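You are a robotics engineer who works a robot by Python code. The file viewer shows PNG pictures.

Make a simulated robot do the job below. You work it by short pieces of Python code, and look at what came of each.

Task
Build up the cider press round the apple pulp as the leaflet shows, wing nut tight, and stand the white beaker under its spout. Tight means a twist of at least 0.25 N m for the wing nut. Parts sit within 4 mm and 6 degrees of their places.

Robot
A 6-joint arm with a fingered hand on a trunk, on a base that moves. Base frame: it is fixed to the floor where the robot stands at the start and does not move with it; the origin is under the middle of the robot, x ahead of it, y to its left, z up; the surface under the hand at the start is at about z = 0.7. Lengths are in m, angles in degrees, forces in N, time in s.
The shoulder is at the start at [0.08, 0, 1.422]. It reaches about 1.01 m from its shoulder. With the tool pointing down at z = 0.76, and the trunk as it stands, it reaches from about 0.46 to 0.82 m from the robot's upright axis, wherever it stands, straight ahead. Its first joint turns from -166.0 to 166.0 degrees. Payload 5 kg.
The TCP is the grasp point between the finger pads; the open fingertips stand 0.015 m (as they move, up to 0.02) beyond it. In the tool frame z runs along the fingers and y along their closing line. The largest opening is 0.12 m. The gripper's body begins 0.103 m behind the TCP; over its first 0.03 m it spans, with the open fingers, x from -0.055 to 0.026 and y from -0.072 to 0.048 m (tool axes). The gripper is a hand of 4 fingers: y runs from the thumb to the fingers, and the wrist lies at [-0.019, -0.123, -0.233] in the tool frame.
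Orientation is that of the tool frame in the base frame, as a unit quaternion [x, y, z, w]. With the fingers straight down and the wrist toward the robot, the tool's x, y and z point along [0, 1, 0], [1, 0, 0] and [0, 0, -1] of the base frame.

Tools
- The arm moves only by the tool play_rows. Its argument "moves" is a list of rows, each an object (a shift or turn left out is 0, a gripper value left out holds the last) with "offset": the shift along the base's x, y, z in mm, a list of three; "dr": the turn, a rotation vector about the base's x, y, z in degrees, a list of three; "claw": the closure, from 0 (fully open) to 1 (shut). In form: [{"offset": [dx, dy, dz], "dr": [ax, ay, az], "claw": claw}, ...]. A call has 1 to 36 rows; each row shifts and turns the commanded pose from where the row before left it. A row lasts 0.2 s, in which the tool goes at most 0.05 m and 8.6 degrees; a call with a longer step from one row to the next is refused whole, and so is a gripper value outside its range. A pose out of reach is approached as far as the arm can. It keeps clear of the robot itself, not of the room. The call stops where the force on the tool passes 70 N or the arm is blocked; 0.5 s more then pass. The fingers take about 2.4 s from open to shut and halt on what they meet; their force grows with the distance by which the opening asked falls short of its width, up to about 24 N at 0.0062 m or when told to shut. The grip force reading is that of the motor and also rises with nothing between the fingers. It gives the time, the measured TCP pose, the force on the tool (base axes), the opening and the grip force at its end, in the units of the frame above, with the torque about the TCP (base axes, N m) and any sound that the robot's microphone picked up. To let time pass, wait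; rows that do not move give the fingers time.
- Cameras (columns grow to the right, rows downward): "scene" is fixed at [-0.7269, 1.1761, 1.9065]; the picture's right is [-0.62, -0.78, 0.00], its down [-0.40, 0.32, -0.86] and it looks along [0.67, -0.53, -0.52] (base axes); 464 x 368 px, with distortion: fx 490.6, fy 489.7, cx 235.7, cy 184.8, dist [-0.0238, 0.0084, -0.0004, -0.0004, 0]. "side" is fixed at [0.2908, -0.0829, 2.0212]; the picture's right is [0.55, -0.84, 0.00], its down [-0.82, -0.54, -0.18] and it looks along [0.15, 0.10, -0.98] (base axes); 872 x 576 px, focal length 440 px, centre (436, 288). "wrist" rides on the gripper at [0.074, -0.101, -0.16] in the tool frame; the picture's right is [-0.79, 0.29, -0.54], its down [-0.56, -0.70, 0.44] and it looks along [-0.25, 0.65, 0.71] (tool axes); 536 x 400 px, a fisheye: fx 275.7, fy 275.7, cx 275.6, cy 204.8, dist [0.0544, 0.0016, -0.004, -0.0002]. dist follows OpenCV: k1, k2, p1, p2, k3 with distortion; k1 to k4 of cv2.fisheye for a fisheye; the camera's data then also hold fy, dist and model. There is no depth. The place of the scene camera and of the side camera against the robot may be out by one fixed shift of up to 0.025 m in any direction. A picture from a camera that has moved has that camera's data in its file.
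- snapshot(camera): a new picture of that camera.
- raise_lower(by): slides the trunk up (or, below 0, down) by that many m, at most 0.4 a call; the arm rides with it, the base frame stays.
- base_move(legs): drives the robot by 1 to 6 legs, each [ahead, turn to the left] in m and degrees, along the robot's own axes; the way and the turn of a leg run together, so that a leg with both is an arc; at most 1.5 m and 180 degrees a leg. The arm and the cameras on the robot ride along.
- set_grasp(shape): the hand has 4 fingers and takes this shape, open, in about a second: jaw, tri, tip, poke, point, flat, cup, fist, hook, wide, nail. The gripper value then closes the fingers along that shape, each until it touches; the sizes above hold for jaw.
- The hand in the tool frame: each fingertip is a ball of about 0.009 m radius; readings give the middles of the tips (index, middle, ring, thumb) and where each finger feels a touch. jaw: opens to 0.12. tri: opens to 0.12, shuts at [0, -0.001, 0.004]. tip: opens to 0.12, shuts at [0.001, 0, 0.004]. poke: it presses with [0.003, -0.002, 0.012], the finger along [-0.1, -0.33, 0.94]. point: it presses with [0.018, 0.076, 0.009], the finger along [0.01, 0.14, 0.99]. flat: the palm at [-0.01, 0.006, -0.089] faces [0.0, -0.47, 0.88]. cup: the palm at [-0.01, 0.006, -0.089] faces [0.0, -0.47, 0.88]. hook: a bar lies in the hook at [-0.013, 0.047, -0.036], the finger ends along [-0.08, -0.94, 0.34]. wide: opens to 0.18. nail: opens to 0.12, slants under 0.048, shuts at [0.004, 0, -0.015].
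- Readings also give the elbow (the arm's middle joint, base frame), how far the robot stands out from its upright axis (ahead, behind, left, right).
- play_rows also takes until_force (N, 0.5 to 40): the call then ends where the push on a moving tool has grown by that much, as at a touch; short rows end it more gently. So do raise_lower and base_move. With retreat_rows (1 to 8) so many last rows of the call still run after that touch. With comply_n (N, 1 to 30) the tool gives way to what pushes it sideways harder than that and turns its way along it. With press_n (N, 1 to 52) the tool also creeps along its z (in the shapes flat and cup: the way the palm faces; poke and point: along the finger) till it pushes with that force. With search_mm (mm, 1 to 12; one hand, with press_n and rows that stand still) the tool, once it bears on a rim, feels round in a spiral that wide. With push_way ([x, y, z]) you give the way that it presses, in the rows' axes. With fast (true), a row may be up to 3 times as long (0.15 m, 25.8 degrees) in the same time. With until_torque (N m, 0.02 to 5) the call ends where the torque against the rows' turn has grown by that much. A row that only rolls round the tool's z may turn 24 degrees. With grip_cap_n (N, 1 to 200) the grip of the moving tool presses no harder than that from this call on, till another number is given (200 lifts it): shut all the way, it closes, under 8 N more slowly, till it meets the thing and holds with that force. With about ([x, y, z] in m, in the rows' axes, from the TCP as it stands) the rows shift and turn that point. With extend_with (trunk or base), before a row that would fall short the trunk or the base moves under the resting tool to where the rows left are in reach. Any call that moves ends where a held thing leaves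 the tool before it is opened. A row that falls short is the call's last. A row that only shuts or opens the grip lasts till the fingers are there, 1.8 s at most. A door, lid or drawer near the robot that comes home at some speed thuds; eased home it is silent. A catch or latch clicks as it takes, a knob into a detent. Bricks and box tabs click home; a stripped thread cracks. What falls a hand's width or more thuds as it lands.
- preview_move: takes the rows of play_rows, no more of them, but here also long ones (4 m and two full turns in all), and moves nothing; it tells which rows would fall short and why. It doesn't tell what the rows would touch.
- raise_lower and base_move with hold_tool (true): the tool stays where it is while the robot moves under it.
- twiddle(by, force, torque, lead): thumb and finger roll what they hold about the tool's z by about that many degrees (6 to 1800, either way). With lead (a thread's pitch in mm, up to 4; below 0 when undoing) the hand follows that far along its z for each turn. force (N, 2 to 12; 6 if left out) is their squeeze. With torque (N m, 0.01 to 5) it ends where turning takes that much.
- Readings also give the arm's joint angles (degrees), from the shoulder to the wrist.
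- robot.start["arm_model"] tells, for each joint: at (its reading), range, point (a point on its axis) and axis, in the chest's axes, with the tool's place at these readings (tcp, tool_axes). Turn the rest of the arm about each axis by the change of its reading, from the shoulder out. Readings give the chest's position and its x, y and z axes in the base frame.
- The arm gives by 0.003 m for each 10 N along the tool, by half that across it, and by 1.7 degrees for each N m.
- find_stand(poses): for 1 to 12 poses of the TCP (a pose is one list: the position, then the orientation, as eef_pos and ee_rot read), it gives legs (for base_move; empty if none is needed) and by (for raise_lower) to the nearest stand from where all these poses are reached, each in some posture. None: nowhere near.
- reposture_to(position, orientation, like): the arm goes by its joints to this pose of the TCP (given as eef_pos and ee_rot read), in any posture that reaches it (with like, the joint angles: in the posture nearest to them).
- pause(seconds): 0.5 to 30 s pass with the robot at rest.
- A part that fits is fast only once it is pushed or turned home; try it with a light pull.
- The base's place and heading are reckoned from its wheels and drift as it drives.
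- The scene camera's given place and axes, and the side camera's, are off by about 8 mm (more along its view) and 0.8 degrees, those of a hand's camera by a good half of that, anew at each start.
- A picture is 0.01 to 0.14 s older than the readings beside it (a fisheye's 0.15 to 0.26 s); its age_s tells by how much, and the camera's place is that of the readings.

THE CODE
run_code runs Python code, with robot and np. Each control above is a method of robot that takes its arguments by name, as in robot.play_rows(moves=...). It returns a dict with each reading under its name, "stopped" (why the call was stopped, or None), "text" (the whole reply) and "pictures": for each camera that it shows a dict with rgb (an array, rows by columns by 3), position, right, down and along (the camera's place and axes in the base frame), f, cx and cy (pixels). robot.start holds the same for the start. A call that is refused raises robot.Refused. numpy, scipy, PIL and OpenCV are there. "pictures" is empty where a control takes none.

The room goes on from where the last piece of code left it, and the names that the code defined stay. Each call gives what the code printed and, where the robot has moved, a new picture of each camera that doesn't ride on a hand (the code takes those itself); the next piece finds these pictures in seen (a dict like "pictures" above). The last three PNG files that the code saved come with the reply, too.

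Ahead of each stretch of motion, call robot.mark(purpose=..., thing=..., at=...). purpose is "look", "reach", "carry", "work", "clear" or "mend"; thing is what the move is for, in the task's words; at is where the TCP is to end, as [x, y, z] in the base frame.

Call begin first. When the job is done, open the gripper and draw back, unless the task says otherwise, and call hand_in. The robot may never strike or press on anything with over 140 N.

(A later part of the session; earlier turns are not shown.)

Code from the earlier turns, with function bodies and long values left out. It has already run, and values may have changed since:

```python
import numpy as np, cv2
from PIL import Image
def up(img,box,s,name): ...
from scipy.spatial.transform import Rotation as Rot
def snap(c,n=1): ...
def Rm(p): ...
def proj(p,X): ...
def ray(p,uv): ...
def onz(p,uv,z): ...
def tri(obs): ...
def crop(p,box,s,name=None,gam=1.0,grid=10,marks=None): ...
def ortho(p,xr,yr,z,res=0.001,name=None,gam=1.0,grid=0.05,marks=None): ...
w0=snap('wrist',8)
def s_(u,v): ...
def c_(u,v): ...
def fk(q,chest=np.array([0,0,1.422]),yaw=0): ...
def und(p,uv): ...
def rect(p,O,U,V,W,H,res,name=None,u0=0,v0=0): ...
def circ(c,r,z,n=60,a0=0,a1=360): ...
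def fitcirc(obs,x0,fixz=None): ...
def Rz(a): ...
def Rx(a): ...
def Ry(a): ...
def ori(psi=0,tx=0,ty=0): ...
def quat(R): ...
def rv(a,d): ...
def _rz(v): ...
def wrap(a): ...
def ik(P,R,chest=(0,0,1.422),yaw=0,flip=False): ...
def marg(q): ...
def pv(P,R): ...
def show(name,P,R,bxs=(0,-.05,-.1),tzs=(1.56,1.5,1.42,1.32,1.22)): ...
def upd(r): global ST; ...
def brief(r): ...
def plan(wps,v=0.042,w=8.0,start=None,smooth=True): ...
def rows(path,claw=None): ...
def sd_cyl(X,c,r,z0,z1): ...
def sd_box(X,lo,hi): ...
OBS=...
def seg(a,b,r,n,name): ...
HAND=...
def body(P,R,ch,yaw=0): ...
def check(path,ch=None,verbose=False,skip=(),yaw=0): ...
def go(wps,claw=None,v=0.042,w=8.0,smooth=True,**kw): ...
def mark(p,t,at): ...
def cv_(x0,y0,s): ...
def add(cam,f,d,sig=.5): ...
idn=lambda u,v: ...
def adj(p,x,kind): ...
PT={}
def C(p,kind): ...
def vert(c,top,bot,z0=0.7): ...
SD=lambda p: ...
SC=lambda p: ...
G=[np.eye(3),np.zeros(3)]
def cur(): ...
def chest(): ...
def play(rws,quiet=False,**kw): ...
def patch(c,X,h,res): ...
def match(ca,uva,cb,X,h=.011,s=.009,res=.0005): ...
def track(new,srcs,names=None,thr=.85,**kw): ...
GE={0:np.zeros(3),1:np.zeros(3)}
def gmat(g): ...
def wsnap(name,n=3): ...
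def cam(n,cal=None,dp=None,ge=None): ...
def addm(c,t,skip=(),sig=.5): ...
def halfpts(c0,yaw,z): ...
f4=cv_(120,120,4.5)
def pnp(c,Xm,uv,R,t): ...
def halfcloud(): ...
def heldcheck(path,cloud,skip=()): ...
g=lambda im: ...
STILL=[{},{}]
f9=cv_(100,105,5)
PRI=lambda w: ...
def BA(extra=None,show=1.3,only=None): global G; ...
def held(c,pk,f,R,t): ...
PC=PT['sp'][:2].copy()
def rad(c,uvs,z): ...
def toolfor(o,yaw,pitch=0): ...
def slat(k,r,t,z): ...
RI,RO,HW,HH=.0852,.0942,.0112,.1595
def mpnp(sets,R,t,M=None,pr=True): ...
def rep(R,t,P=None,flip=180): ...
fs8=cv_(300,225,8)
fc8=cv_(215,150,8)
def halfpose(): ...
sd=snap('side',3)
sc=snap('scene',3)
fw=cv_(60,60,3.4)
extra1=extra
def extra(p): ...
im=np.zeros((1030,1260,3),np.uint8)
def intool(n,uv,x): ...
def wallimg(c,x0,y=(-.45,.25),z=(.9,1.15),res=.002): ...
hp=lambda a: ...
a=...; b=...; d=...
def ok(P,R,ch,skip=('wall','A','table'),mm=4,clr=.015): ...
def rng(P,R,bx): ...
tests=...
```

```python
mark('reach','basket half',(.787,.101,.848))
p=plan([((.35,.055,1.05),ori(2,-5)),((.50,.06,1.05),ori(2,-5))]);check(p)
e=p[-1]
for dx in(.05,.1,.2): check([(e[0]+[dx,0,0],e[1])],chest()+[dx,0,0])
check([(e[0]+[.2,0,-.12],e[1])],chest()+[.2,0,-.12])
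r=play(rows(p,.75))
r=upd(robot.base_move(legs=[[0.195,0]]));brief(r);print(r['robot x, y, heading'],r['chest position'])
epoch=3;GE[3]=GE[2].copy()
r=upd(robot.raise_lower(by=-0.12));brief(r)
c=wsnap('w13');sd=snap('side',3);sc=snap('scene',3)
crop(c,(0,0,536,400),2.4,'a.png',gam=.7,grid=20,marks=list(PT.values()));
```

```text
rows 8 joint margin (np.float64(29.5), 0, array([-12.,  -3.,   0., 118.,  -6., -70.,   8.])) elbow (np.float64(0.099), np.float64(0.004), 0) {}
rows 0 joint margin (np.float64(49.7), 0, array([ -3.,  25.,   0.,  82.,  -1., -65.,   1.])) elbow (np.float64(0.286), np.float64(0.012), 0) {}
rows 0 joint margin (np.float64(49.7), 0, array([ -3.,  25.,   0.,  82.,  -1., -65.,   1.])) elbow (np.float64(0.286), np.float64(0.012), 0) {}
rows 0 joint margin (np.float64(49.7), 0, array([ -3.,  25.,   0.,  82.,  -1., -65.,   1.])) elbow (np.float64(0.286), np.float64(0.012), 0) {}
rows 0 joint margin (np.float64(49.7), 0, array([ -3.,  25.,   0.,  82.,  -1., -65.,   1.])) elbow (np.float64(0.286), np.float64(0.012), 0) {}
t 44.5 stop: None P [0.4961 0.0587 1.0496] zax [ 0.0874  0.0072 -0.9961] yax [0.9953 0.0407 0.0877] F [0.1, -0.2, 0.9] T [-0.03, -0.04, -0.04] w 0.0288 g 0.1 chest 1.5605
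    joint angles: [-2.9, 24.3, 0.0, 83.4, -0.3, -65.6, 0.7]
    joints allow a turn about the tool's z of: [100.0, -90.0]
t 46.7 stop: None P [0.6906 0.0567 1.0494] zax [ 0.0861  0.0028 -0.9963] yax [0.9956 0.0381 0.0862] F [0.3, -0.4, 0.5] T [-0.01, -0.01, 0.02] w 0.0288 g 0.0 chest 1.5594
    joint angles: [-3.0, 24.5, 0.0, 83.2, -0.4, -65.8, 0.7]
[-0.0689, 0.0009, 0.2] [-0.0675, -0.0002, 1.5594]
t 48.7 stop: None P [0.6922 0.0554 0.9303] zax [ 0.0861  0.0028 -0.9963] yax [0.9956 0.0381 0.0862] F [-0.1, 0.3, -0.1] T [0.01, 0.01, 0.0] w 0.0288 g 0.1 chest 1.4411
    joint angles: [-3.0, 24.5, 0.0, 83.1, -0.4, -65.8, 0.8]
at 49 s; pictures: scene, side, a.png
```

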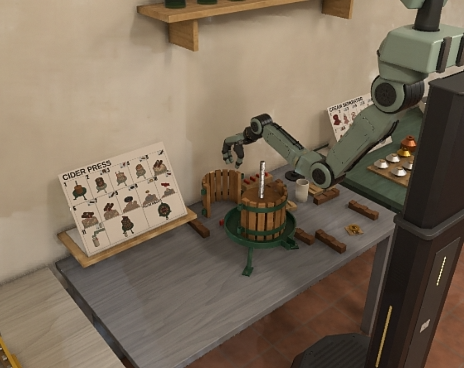

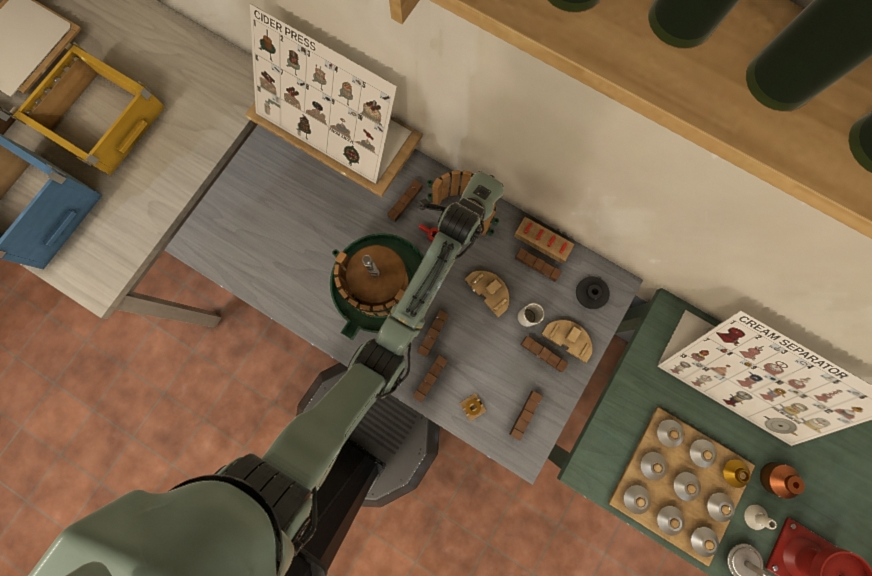

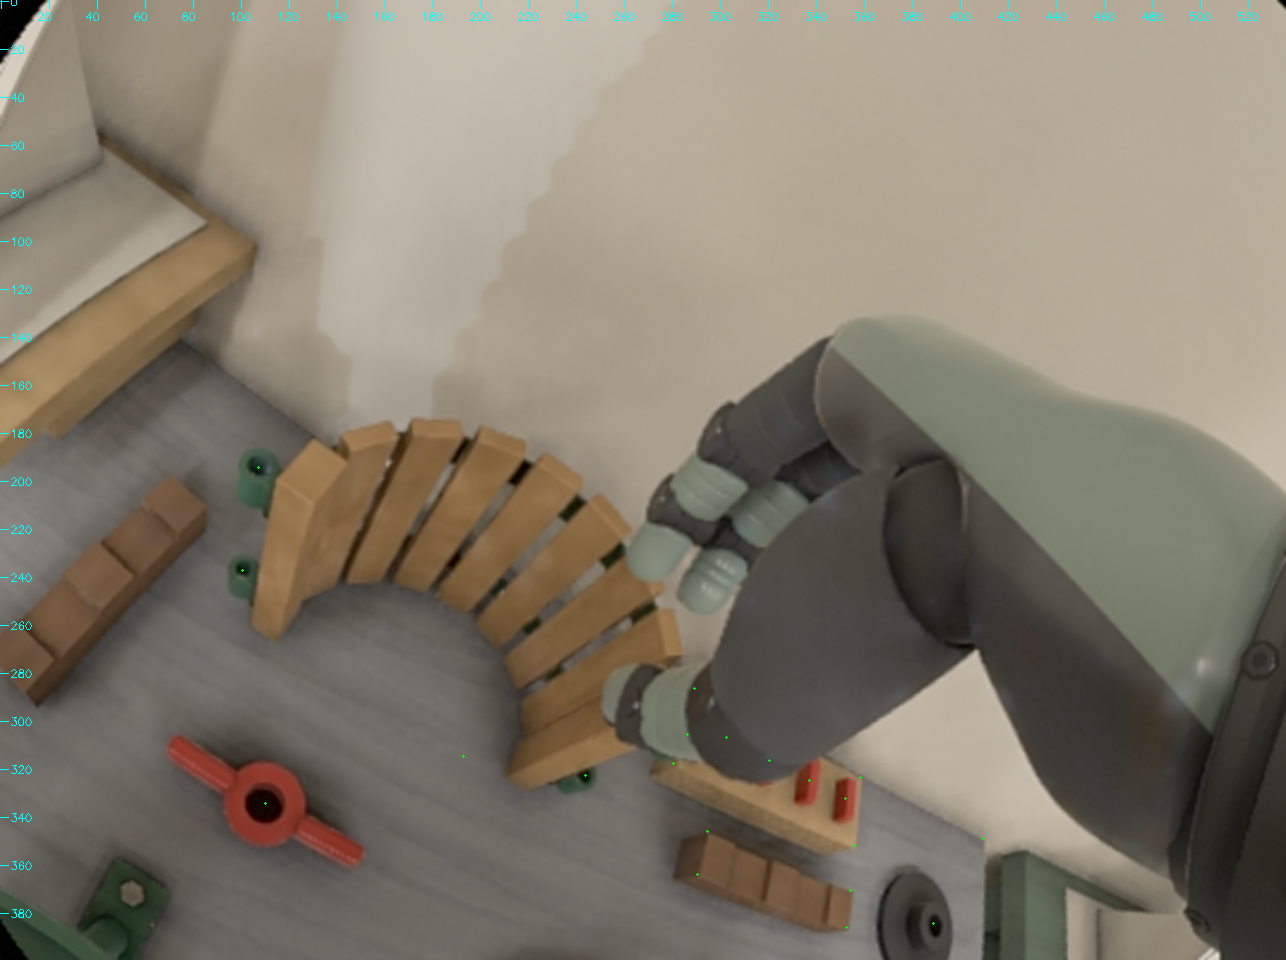

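```python
f=cv_(0,0,2.4)
add('w13',f,dict(aUL=(257,465),aLL=(241,570),aLR=(586,777),nut=(264,803),fB=(132,893),plate=(935,925),tc=(984,839),kFL=(710,832),kFR=(851,889),kNR=(847,928),kNL=(699,874),p4=(846,799),rFR=(861,778),rNR=(856,845)),.6)
BA(extra,only=['w13'])
for n in ('aUL','aUR','sp','fB','fL','fR','nut'): print(n,PT[n])
c=cam('w13')
e=(PT['aUL']+PT['aUR'])/2;d=PT['aUL']-PT['aUR'];ya=np.degrees(np.arctan2(-d[0],d[1]));cA=e-Rz(ya)@[.009,0,0];print(cA,ya,cA+Rz(ya)@[.0897,0,0])
print('middle slat',onz(c,[f(*a) for a in [(545,453),(581,475),(574,491),(535,466)]],.8595))
print(c['P'],cur()[0])
CMD=list(cur())
_plan=plan
def plan(wps,v=0.042,w=8.0,start=None,smooth=True): return _plan(wps,v,w,start if start is not None else tuple(CMD),smooth)
def resync(): CMD[:]=list(cur())
def play(rws,quiet=False,**kw):
    rr=[dict(d,offset=[float(a) for a in G[0].T@np.array(d.get('offset',[0,0,0]))],dr=[float(a) for a in G[0].T@np.array(d.get('dr',[0,0,0]))]) for d in rws]
    for i in range(0,len(rr),36):
        r=upd(robot.play_rows(moves=rr[i:i+36],**kw))
        if r['stopped']: break
    if r['stopped'] or any(k in kw for k in('press_n','comply_n','search_mm','about')): resync()
    else:
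        for d in rws: CMD[0]=CMD[0]+np.array(d.get('offset',[0,0,0]))/1000; CMD[1]=Rot.from_rotvec(np.radians(d.get('dr',[0,0,0]))).as_matrix()@CMD[1]
    if not quiet:
        brief(r); P,R=cur(); print('    off cmd mm',np.round((P-CMD[0])*1000,1),'deg',np.round(np.degrees(Rot.from_matrix(R@CMD[1].T).as_rotvec()),1))
    return r
def trunk(by,**kw):
    r=upd(robot.raise_lower(by=float(by),**kw))
    if r['stopped']: resync()
    elif not kw.get('hold_tool'): CMD[0]=CMD[0]+[0,0,by]
    brief(r); print('    off cmd mm',np.round((cur()[0]-CMD[0])*1000,1)); return r
crop(c,(90,160,300,340),6,'a.png',gam=.7,marks=np.array([slat(k,r_,t_,HH) for k in range(-3,4) for r_ in(RI,RO) for t_ in(-HW,HW)])@Rz(ya).T+[cA[0],cA[1],.7]);
```

```text
w13 rms 0.28 [-0.   0.  -0.3] [ 0.04  0.02 -0.  ] []
wrist [-0.9 -1.5 -3.7] [0.1  0.6  0.35] +- [0.8 0.9 1.2] [0.1  0.08 0.17]
side [ -2.9  -1.1 -13.9] [-0.34 -0.08  0.4 ] +- [3.9 3.  2.8] [0.12 0.16 0.18]
scene [-9.2  5.9 -3. ] [-0.59  0.1   0.25] +- [6.4 5.8 5.6] [0.15 0.17 0.19]
epoch 1 [1.8 1.5] -0.19
epoch 2 [-1.7  4.5] -0.3
epoch 3 [-1.7  3.7] -0.27
aUL [0.7046 0.2062 0.848 ]
aUR [ 0.7114 -0.0082  0.8482]
sp [0.3952 0.1596 1.096 ]
fB [0.5438 0.1649 0.715 ]
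fL [0.3173 0.2872 0.7089]
fR [0.3243 0.0283 0.7089]
nut [0.6167 0.1324 0.7275]
[0.699  0.0987 0.8481] 1.8239250614386293 [0.7886 0.1016 0.8481]
middle slat [[0.7924 0.112  0.8595]
 [0.7944 0.0918 0.8595]
 [0.7833 0.091  0.8595]
 [0.7818 0.1126 0.8595]]
[0.6926 0.0551 0.9299] [0.6926 0.055  0.9303]
at 49 s; pictures: a.png
```

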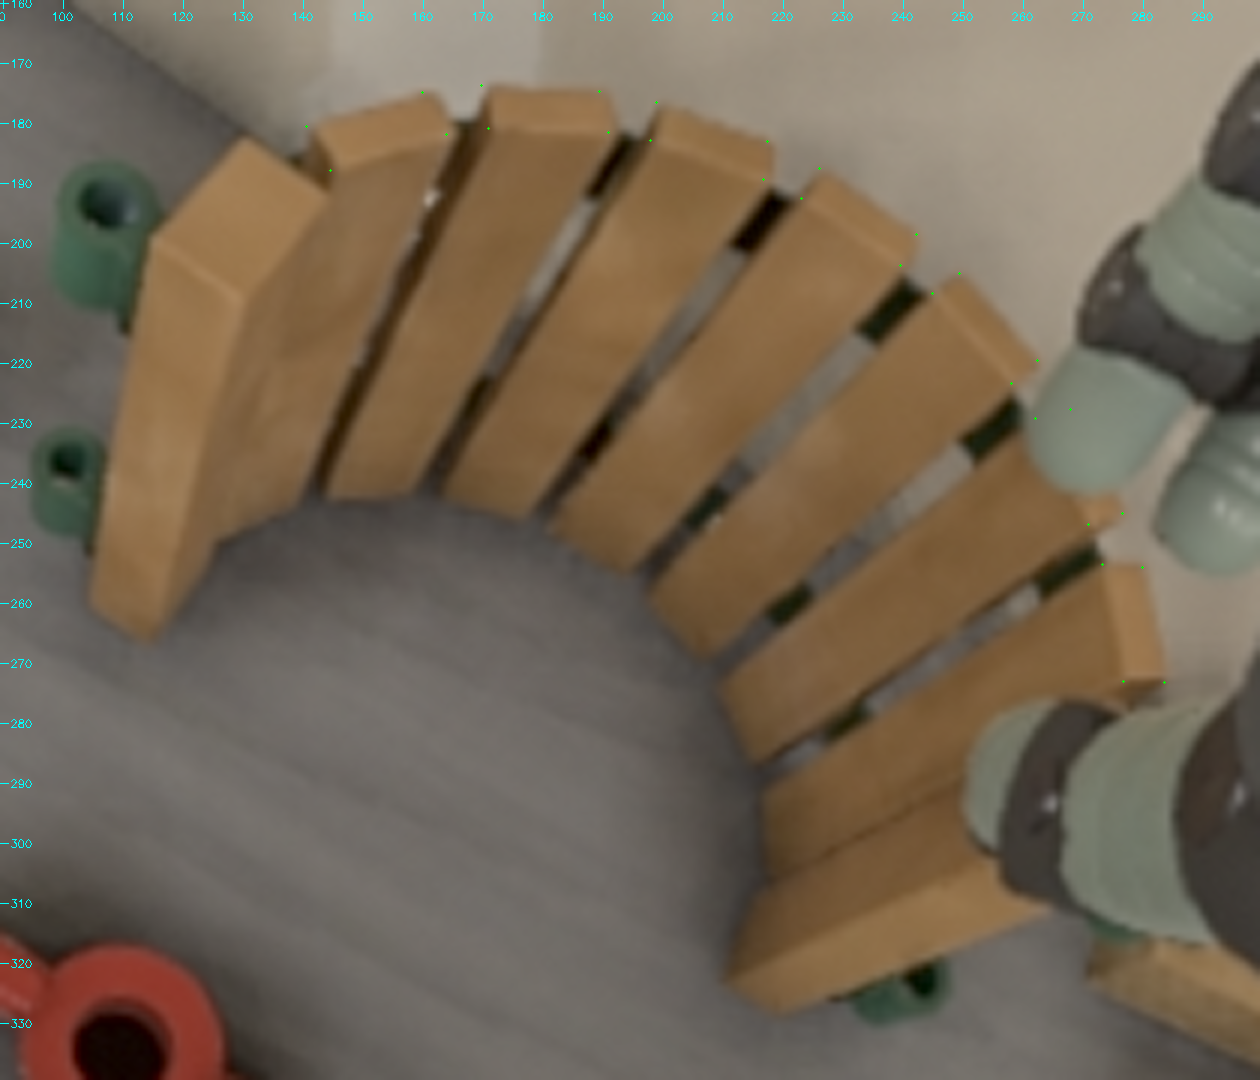

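```python
Rg=ori(ya,-5)
p=plan([((.775,.098,.895),Rg,.03),((.786,.1015,.879),Rg,.012)]);check(p,skip=('A',))
r=play(rows(p,.78))
p=plan([((.7868,.1015,.846),Rg,.006)]);check(p,skip=('A',))
r=play(rows(p,.78),until_force=4)
if not r['stopped']:
    r=play([{'offset':[1.2,0,0],'claw':.86},{'claw':1.0}]+STILL);print(r['fingertips'])
c=wsnap('w14')
mk=np.array([slat(k,r_,t_,HH) for k in range(-3,4) for r_ in(RI,RO) for t_ in(-HW,HW)])@Rz(ya).T+[cA[0],cA[1],.7]
crop(c,(60,130,340,400),4.5,'a.png',gam=.7,marks=mk);
```

```text
rows 7 joint margin (np.float64(42.4), 7, array([ -7.,  42.,   0.,  44.,  -5., -44.,   7.])) elbow (np.float64(0.283), np.float64(0.009), 0) {'wall': (0.014, 'palm', 7)}
t 50.6 stop: None P [0.7816 0.1001 0.8837] zax [ 0.1214  0.0037 -0.9926] yax [0.9924 0.0192 0.1215] F [-20.1, -2.1, 5.2] T [0.11, -1.23, -0.34] w 0.0246 g 0.1 chest 1.4407
    touch: [-, [-0.0101, 0.0619, -0.0365], -, -]
    joint angles: [-6.8, 39.5, 0.0, 48.3, -5.4, -44.3, 8.1]
    joints allow a turn about the tool's z of: [40.0, -30.0]
    off cmd mm [-4.4 -1.4  4.7] deg [ 0.1 -2.  -0.7]
rows 8 joint margin (np.float64(27.6), 8, array([ -7.,  46.,   0.,  30.,  -6., -34.,   8.])) elbow (np.float64(0.383), np.float64(0.035), 0) {'wall': (0.013, 'palm', 8)}
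t 51.5 stop: stopped in row 2: the force on the tool changed by as much as was asked; the commanded pose now lies on the row's line, as far along as the tool got P [0.7762 0.0986 0.878 ] zax [ 0.141   0.0059 -0.99  ] yax [0.99   0.0076 0.1411] F [-17.7, -2.3, 2.1] T [0.12, -0.93, -0.25] w 0.0278 g 0.2 chest 1.4407
    touch: [-, [-0.0102, 0.0671, -0.0368], -, -]
    joint angles: [-7.0, 37.5, 0.0, 50.7, -6.5, -43.6, 9.4]
    joints allow a turn about the tool's z of: [50.0, -40.0]
    stopped in row 2: the force on the tool changed by as much as was asked; the commanded pose now lies on the row's line, as far along as the tool got
    off cmd mm [0. 0. 0.] deg [0. 0. 0.]
at 52 s; pictures: scene, side, a.png
```

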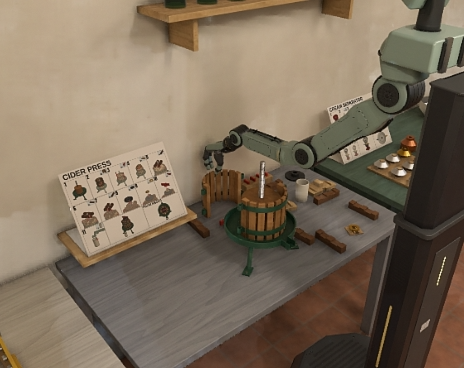

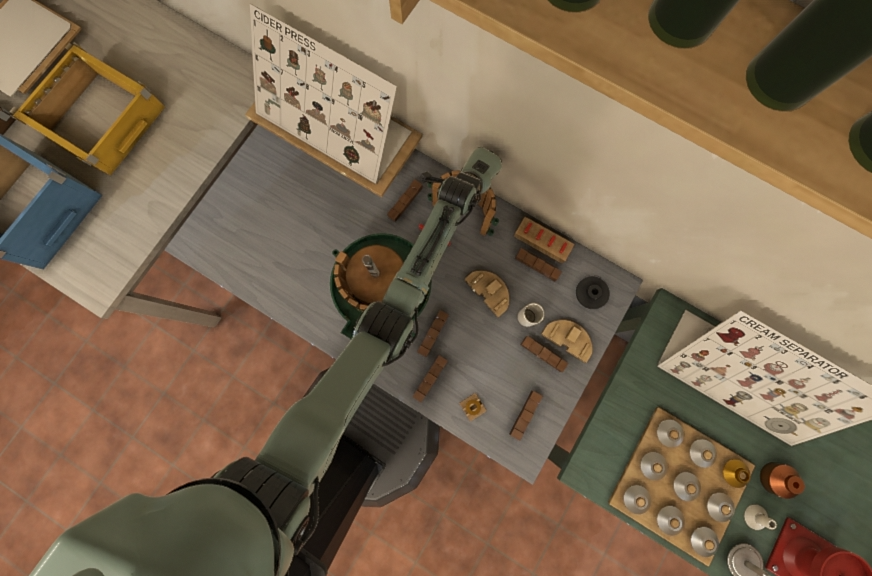

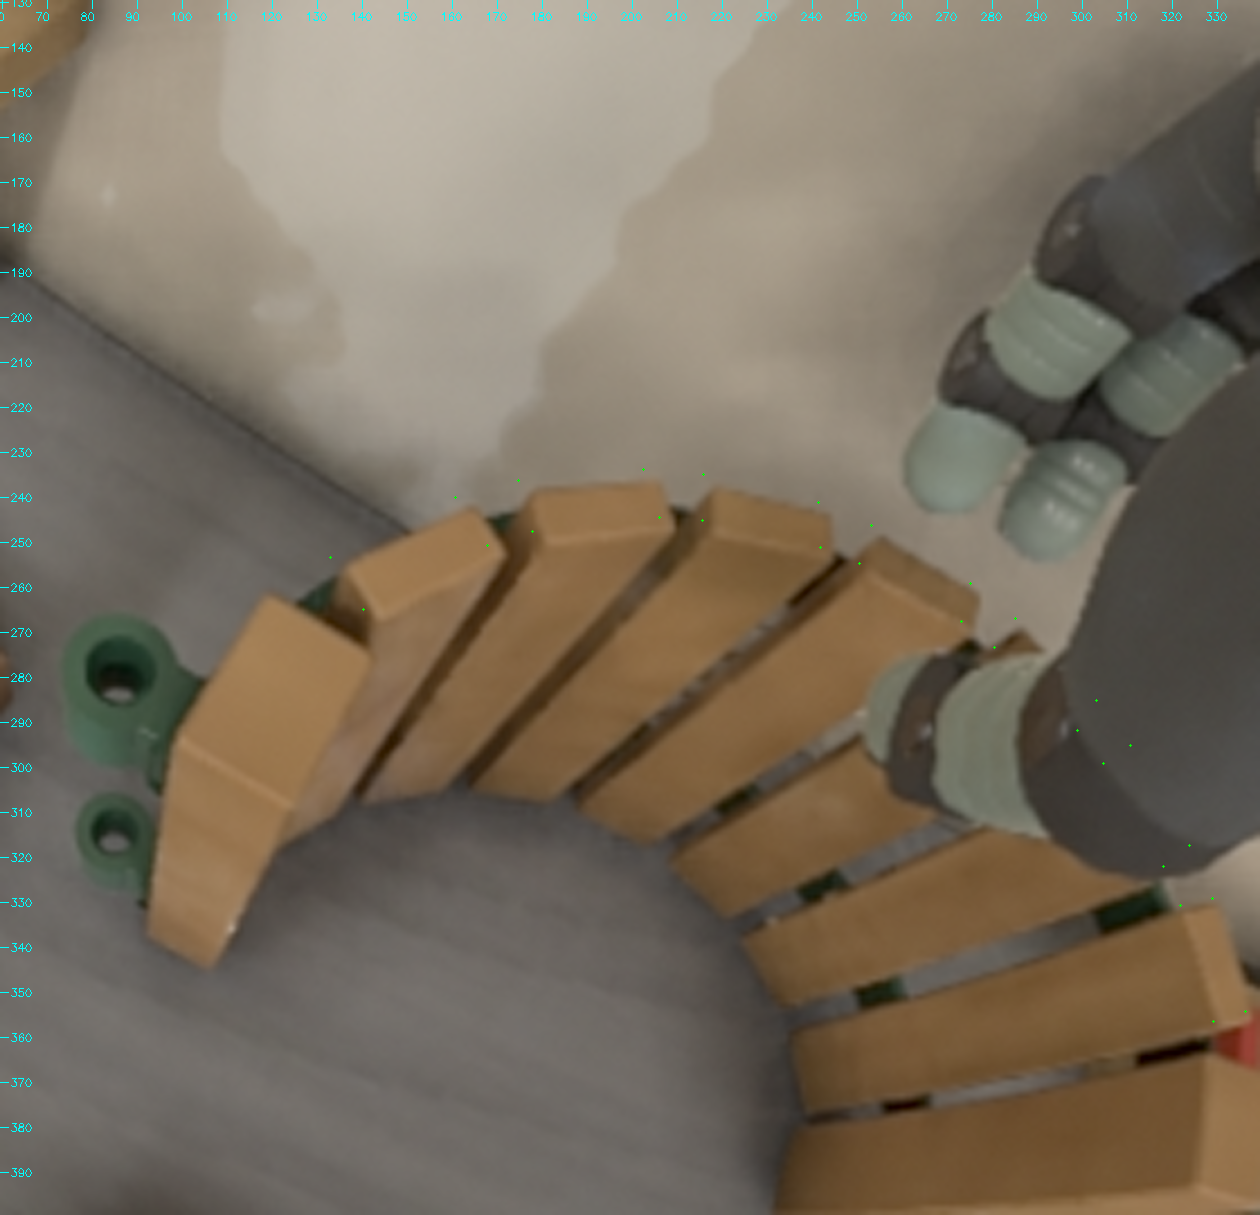

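```python
OBS['wall']=lambda X:(0.8407-0.03*X[:,1])-X[:,0]
HAND+=seg((-.011,.053,-.037),(.011,.053,-.037),.012,2,'pip')
mark('mend','basket half',(.784,.1015,.882))
Rg=ori(ya,-22)
p=plan([((.768,.0995,.880),ori(ya,-13),.008),((.778,.1015,.882),Rg,.008)],w=6);check(p,skip=('A',))
r=play(rows(p,.77)+STILL);print(r['fingertips']);resync()
c=wsnap('w15')
crop(c,(60,130,340,400),4.5,'a.png',gam=.7,marks=mk);
```

```text
rows 5 joint margin (np.float64(48.2), 0, array([ -7.,  38.,   0.,  50.,  -6., -43.,   9.])) elbow (np.float64(0.314), np.float64(0.03), 5) {'wall': (0.002, 'pip', 0), 'basket': (0.034, 'fore', 5)}
t 53.1 stop: None P [0.7844 0.103  0.8831] zax [ 0.3571  0.0104 -0.934 ] yax [0.9332 0.0379 0.3572] F [0.4, 0.2, -0.2] T [-0.03, 0.0, -0.01] w 0.0291 g 0.1 chest 1.4392
    mean force: [0.24, 0.26, 0.34]
    joint angles: [-7.4, 30.7, 0.0, 57.0, -8.9, -30.2, 10.2]
    joints allow a turn about the tool's z of: [60.0, -60.0]
    off cmd mm [6.4 1.5 1.1] deg [-0.3  1.1  0.4]
[[0.011, 0.0229, 0.0044], [-0.0105, 0.0235, 0.0046], [-0.0331, -0.0082, -0.0648], [-0.0003, -0.0236, 0.0026]]
at 53 s; pictures: scene, side, a.png
```

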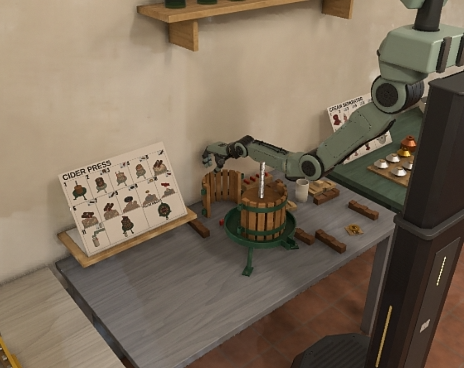

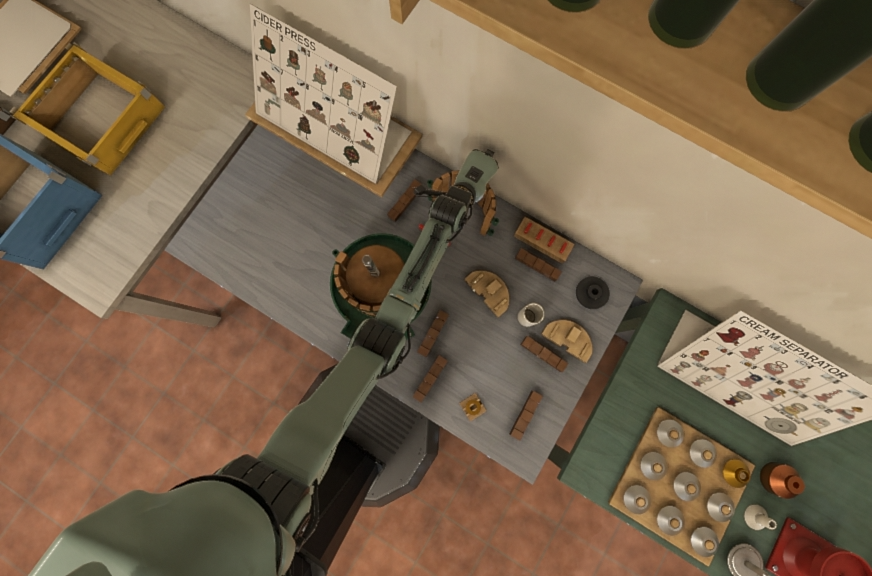

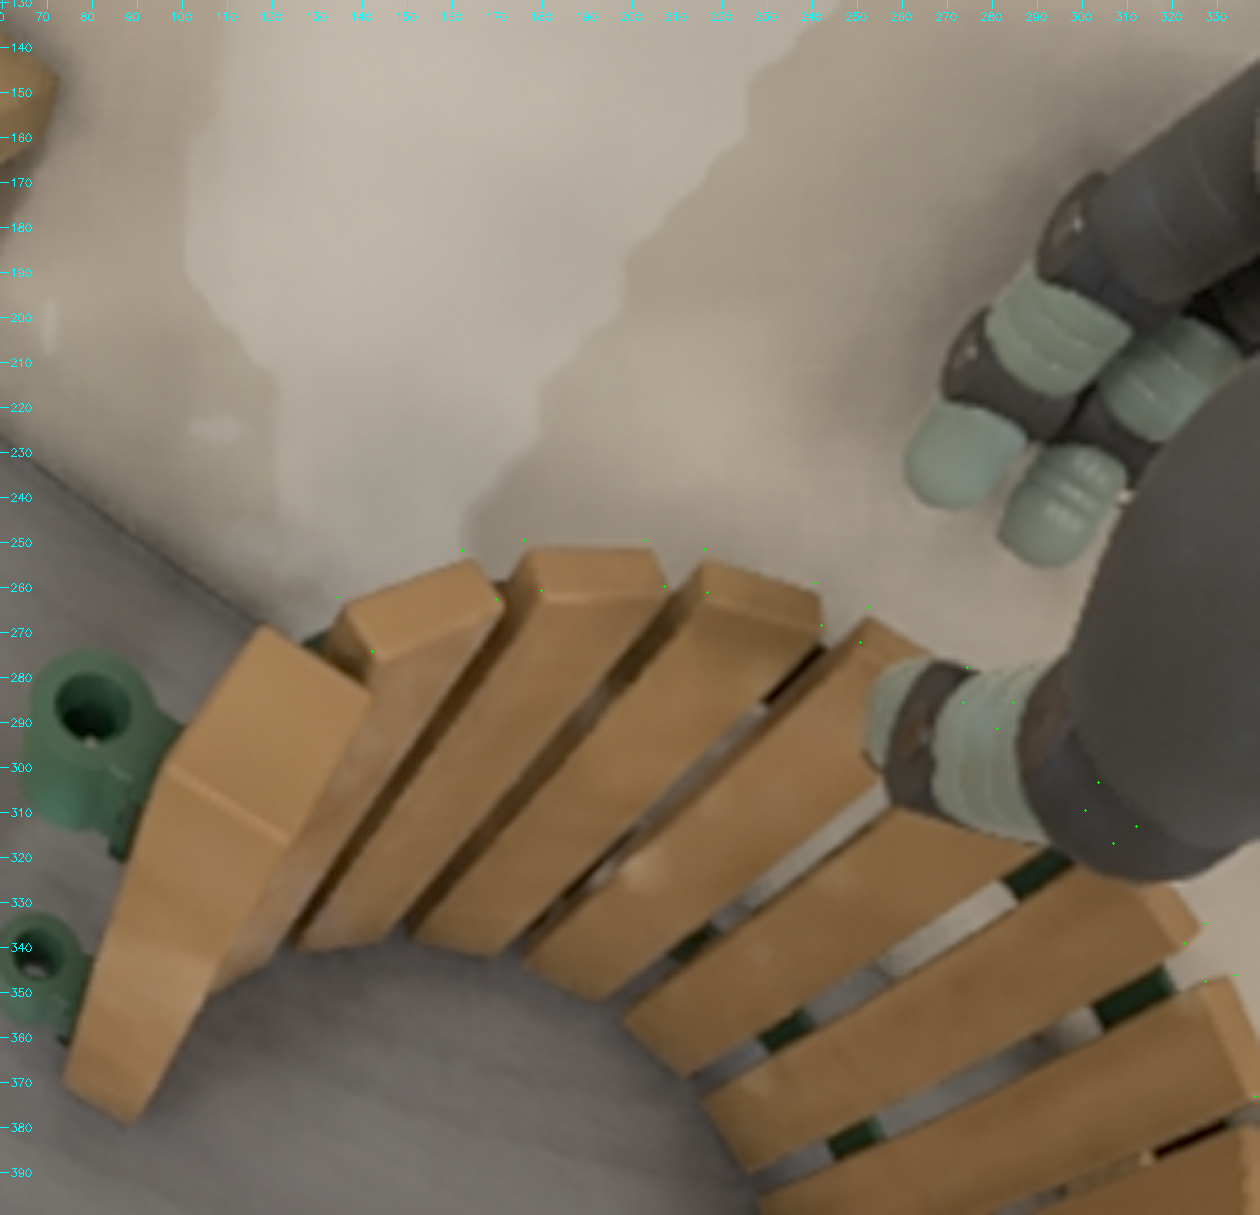

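```python
mark('reach','basket half',(.787,.102,.846))
Rg=ori(ya,-21)
p=plan([((.7855,.102,.868),Rg,.006),((.786,.102,.8465),Rg,.006)]);check(p,skip=('A',))
r=play(rows(p,.77),until_force=4)
if not r['stopped']:
    r=play([{'offset':[.8,0,0],'claw':.86},{'claw':1.0}]+STILL);print(r['fingertips'])
c=wsnap('w16')
crop(c,(40,130,340,400),4,'a.png',gam=.7,marks=mk);
```

```text
rows 9 joint margin (np.float64(44.9), 9, array([ -7.,  33.,   0.,  47., -12., -22.,  14.])) elbow (np.float64(0.32), np.float64(0.03), 0) {'wall': (0.003, 'pip', 8), 'basket': (0.021, 'fore', 9)}
t 55.4 stop: None P [0.7851 0.1019 0.8472] zax [ 0.3545  0.0099 -0.935 ] yax [0.9343 0.0352 0.3547] F [-0.3, -0.2, 0.6] T [0.0, -0.03, 0.01] w 0.0288 g 0.0 chest 1.4392
    joint angles: [-7.2, 32.8, 0.0, 47.1, -11.1, -22.6, 12.7]
    joints allow a turn about the tool's z of: [0.0, 0.0]
    off cmd mm [-0.9 -0.1  0.7] deg [-0.2  0.2  0.3]
t 57.6 stop: None P [0.7864 0.1017 0.8468] zax [ 0.3559  0.0085 -0.9345] yax [0.9338 0.0354 0.3559] F [1.1, -0.4, 2.2] T [0.03, -0.02, 0.0] w 0.0078 g 24.0 chest 1.4392
    mean force: [0.8, 0.1, 1.63]
    touch: [[0.0103, 0.0064, 0.0047], [-0.0096, 0.0074, 0.0054], -, [-0.0001, -0.0055, 0.0048]]
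    joint angles: [-7.2, 33.0, 0.0, 46.8, -11.2, -22.4, 12.8]
    joints allow a turn about the tool's z of: [0.0, 0.0]
    off cmd mm [-0.4 -0.3  0.3] deg [-0.3  0.1  0.2]
[[0.0113, 0.0119, 0.0049], [-0.0107, 0.0134, 0.0036], [-0.0329, -0.0069, -0.0755], [0.0002, -0.0119, 0.0032]]
at 58 s; pictures: scene, side, a.png
```

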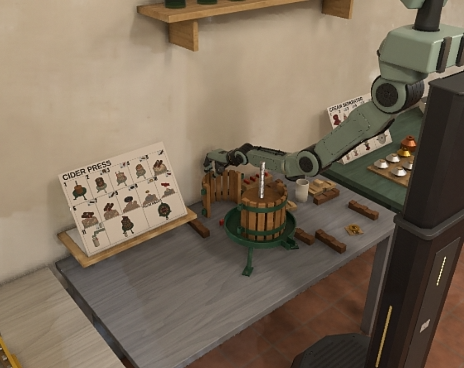

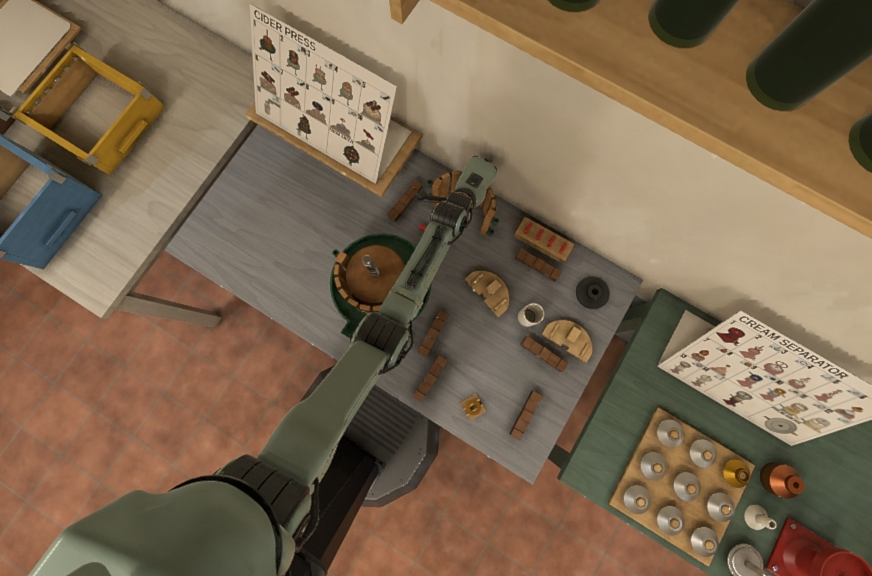

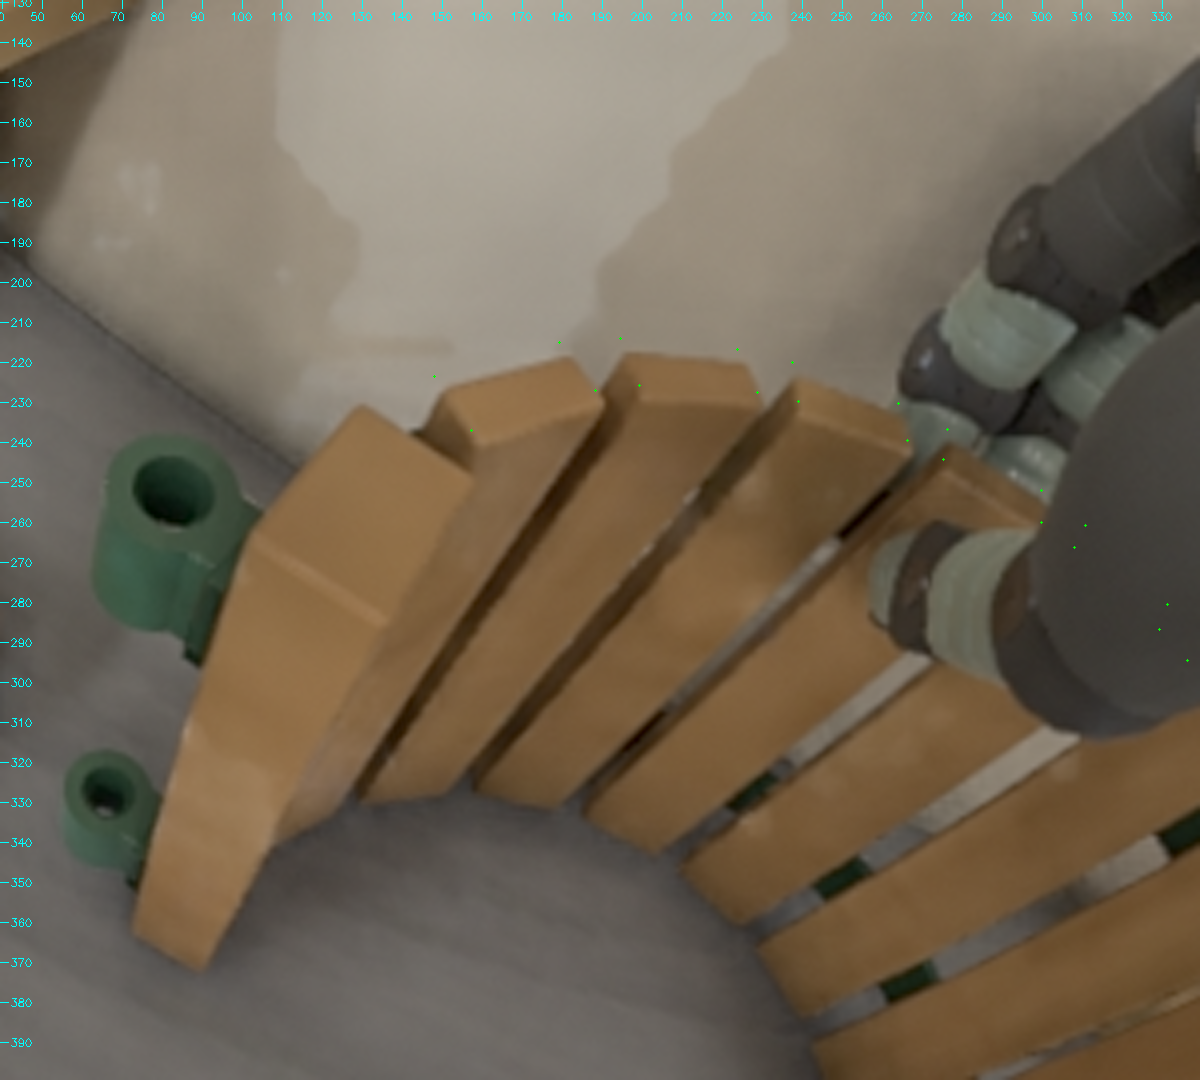

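```python
mark('carry','basket half',(.485,.162,.965))
p=plan([((.777,.102,.860),ori(ya,-14),.007),((.755,.105,.895),ori(ya,-8),.014)],w=4);check(p,skip=('A',))
r=play(rows(p,1.0));print(r['fingertips'])
if r['grasp_force']>15 and r['ft_force'][2]<-2.5:
    r=trunk(0.119);print(r['fingertips'])
c=wsnap('w17');sd=snap('side',3);sc=snap('scene',3)
crop(c,(20,130,380,400),3.5,'a.png',gam=.7);
crop(SC(sc),(180,100,290,200),9,'b.png',gam=.6);
crop(SD(sd),(400,130,520,240),9,'c.png',gam=.6);
```

```text
rows 8 joint margin (np.float64(44.4), 0, array([ -7.,  33.,   0.,  46., -12., -22.,  14.])) elbow (np.float64(0.331), np.float64(0.033), 8) {'spindle': (0.048, 'fore', 7), 'wall': (0.003, 'pip', 1), 'basket': (0.022, 'fore', 0)}
t 59.7 stop: None P [0.7548 0.1061 0.8953] zax [ 0.1382  0.0018 -0.9904] yax [0.9899 0.0306 0.1382] F [0.9, 0.1, -4.7] T [0.0, -0.15, -0.01] w 0.007 g 24.5 chest 1.4399
    touch: [[0.0102, 0.0048, 0.0052], [-0.01, 0.0058, 0.0036], -, [0.0004, -0.0063, 0.0021]]
    joint angles: [-7.7, 32.7, 0.0, 62.4, -5.5, -50.4, 7.5]
    joints allow a turn about the tool's z of: [70.0, -60.0]
    off cmd mm [-0.2  1.1  0.3] deg [-0.1  0.1 -0.1]
[[0.0107, 0.01, 0.0043], [-0.0106, 0.0113, 0.0044], [-0.0331, -0.0047, -0.078], [0.0015, -0.0138, 0.0035]]
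t 61.7 stop: None P [0.7551 0.105  1.0146] zax [ 0.1382  0.0018 -0.9904] yax [0.9899 0.0306 0.1382] F [0.8, -0.6, -4.3] T [0.0, -0.11, -0.03] w 0.007 g 24.1 chest 1.558
    touch: [[0.0103, 0.0041, 0.0048], [-0.0097, 0.0055, 0.0037], -, [0.0001, -0.0076, 0.0021]]
    joint angles: [-7.6, 32.7, 0.0, 62.3, -5.5, -50.4, 7.4]
    off cmd mm [0.1 0.  0.6]
[[0.0102, 0.0119, 0.0038], [-0.0106, 0.0113, 0.0044], [-0.0331, -0.0047, -0.078], [-0.0003, -0.0139, 0.0036]]
at 62 s; pictures: scene, side, a.png, b.png, c.png
```

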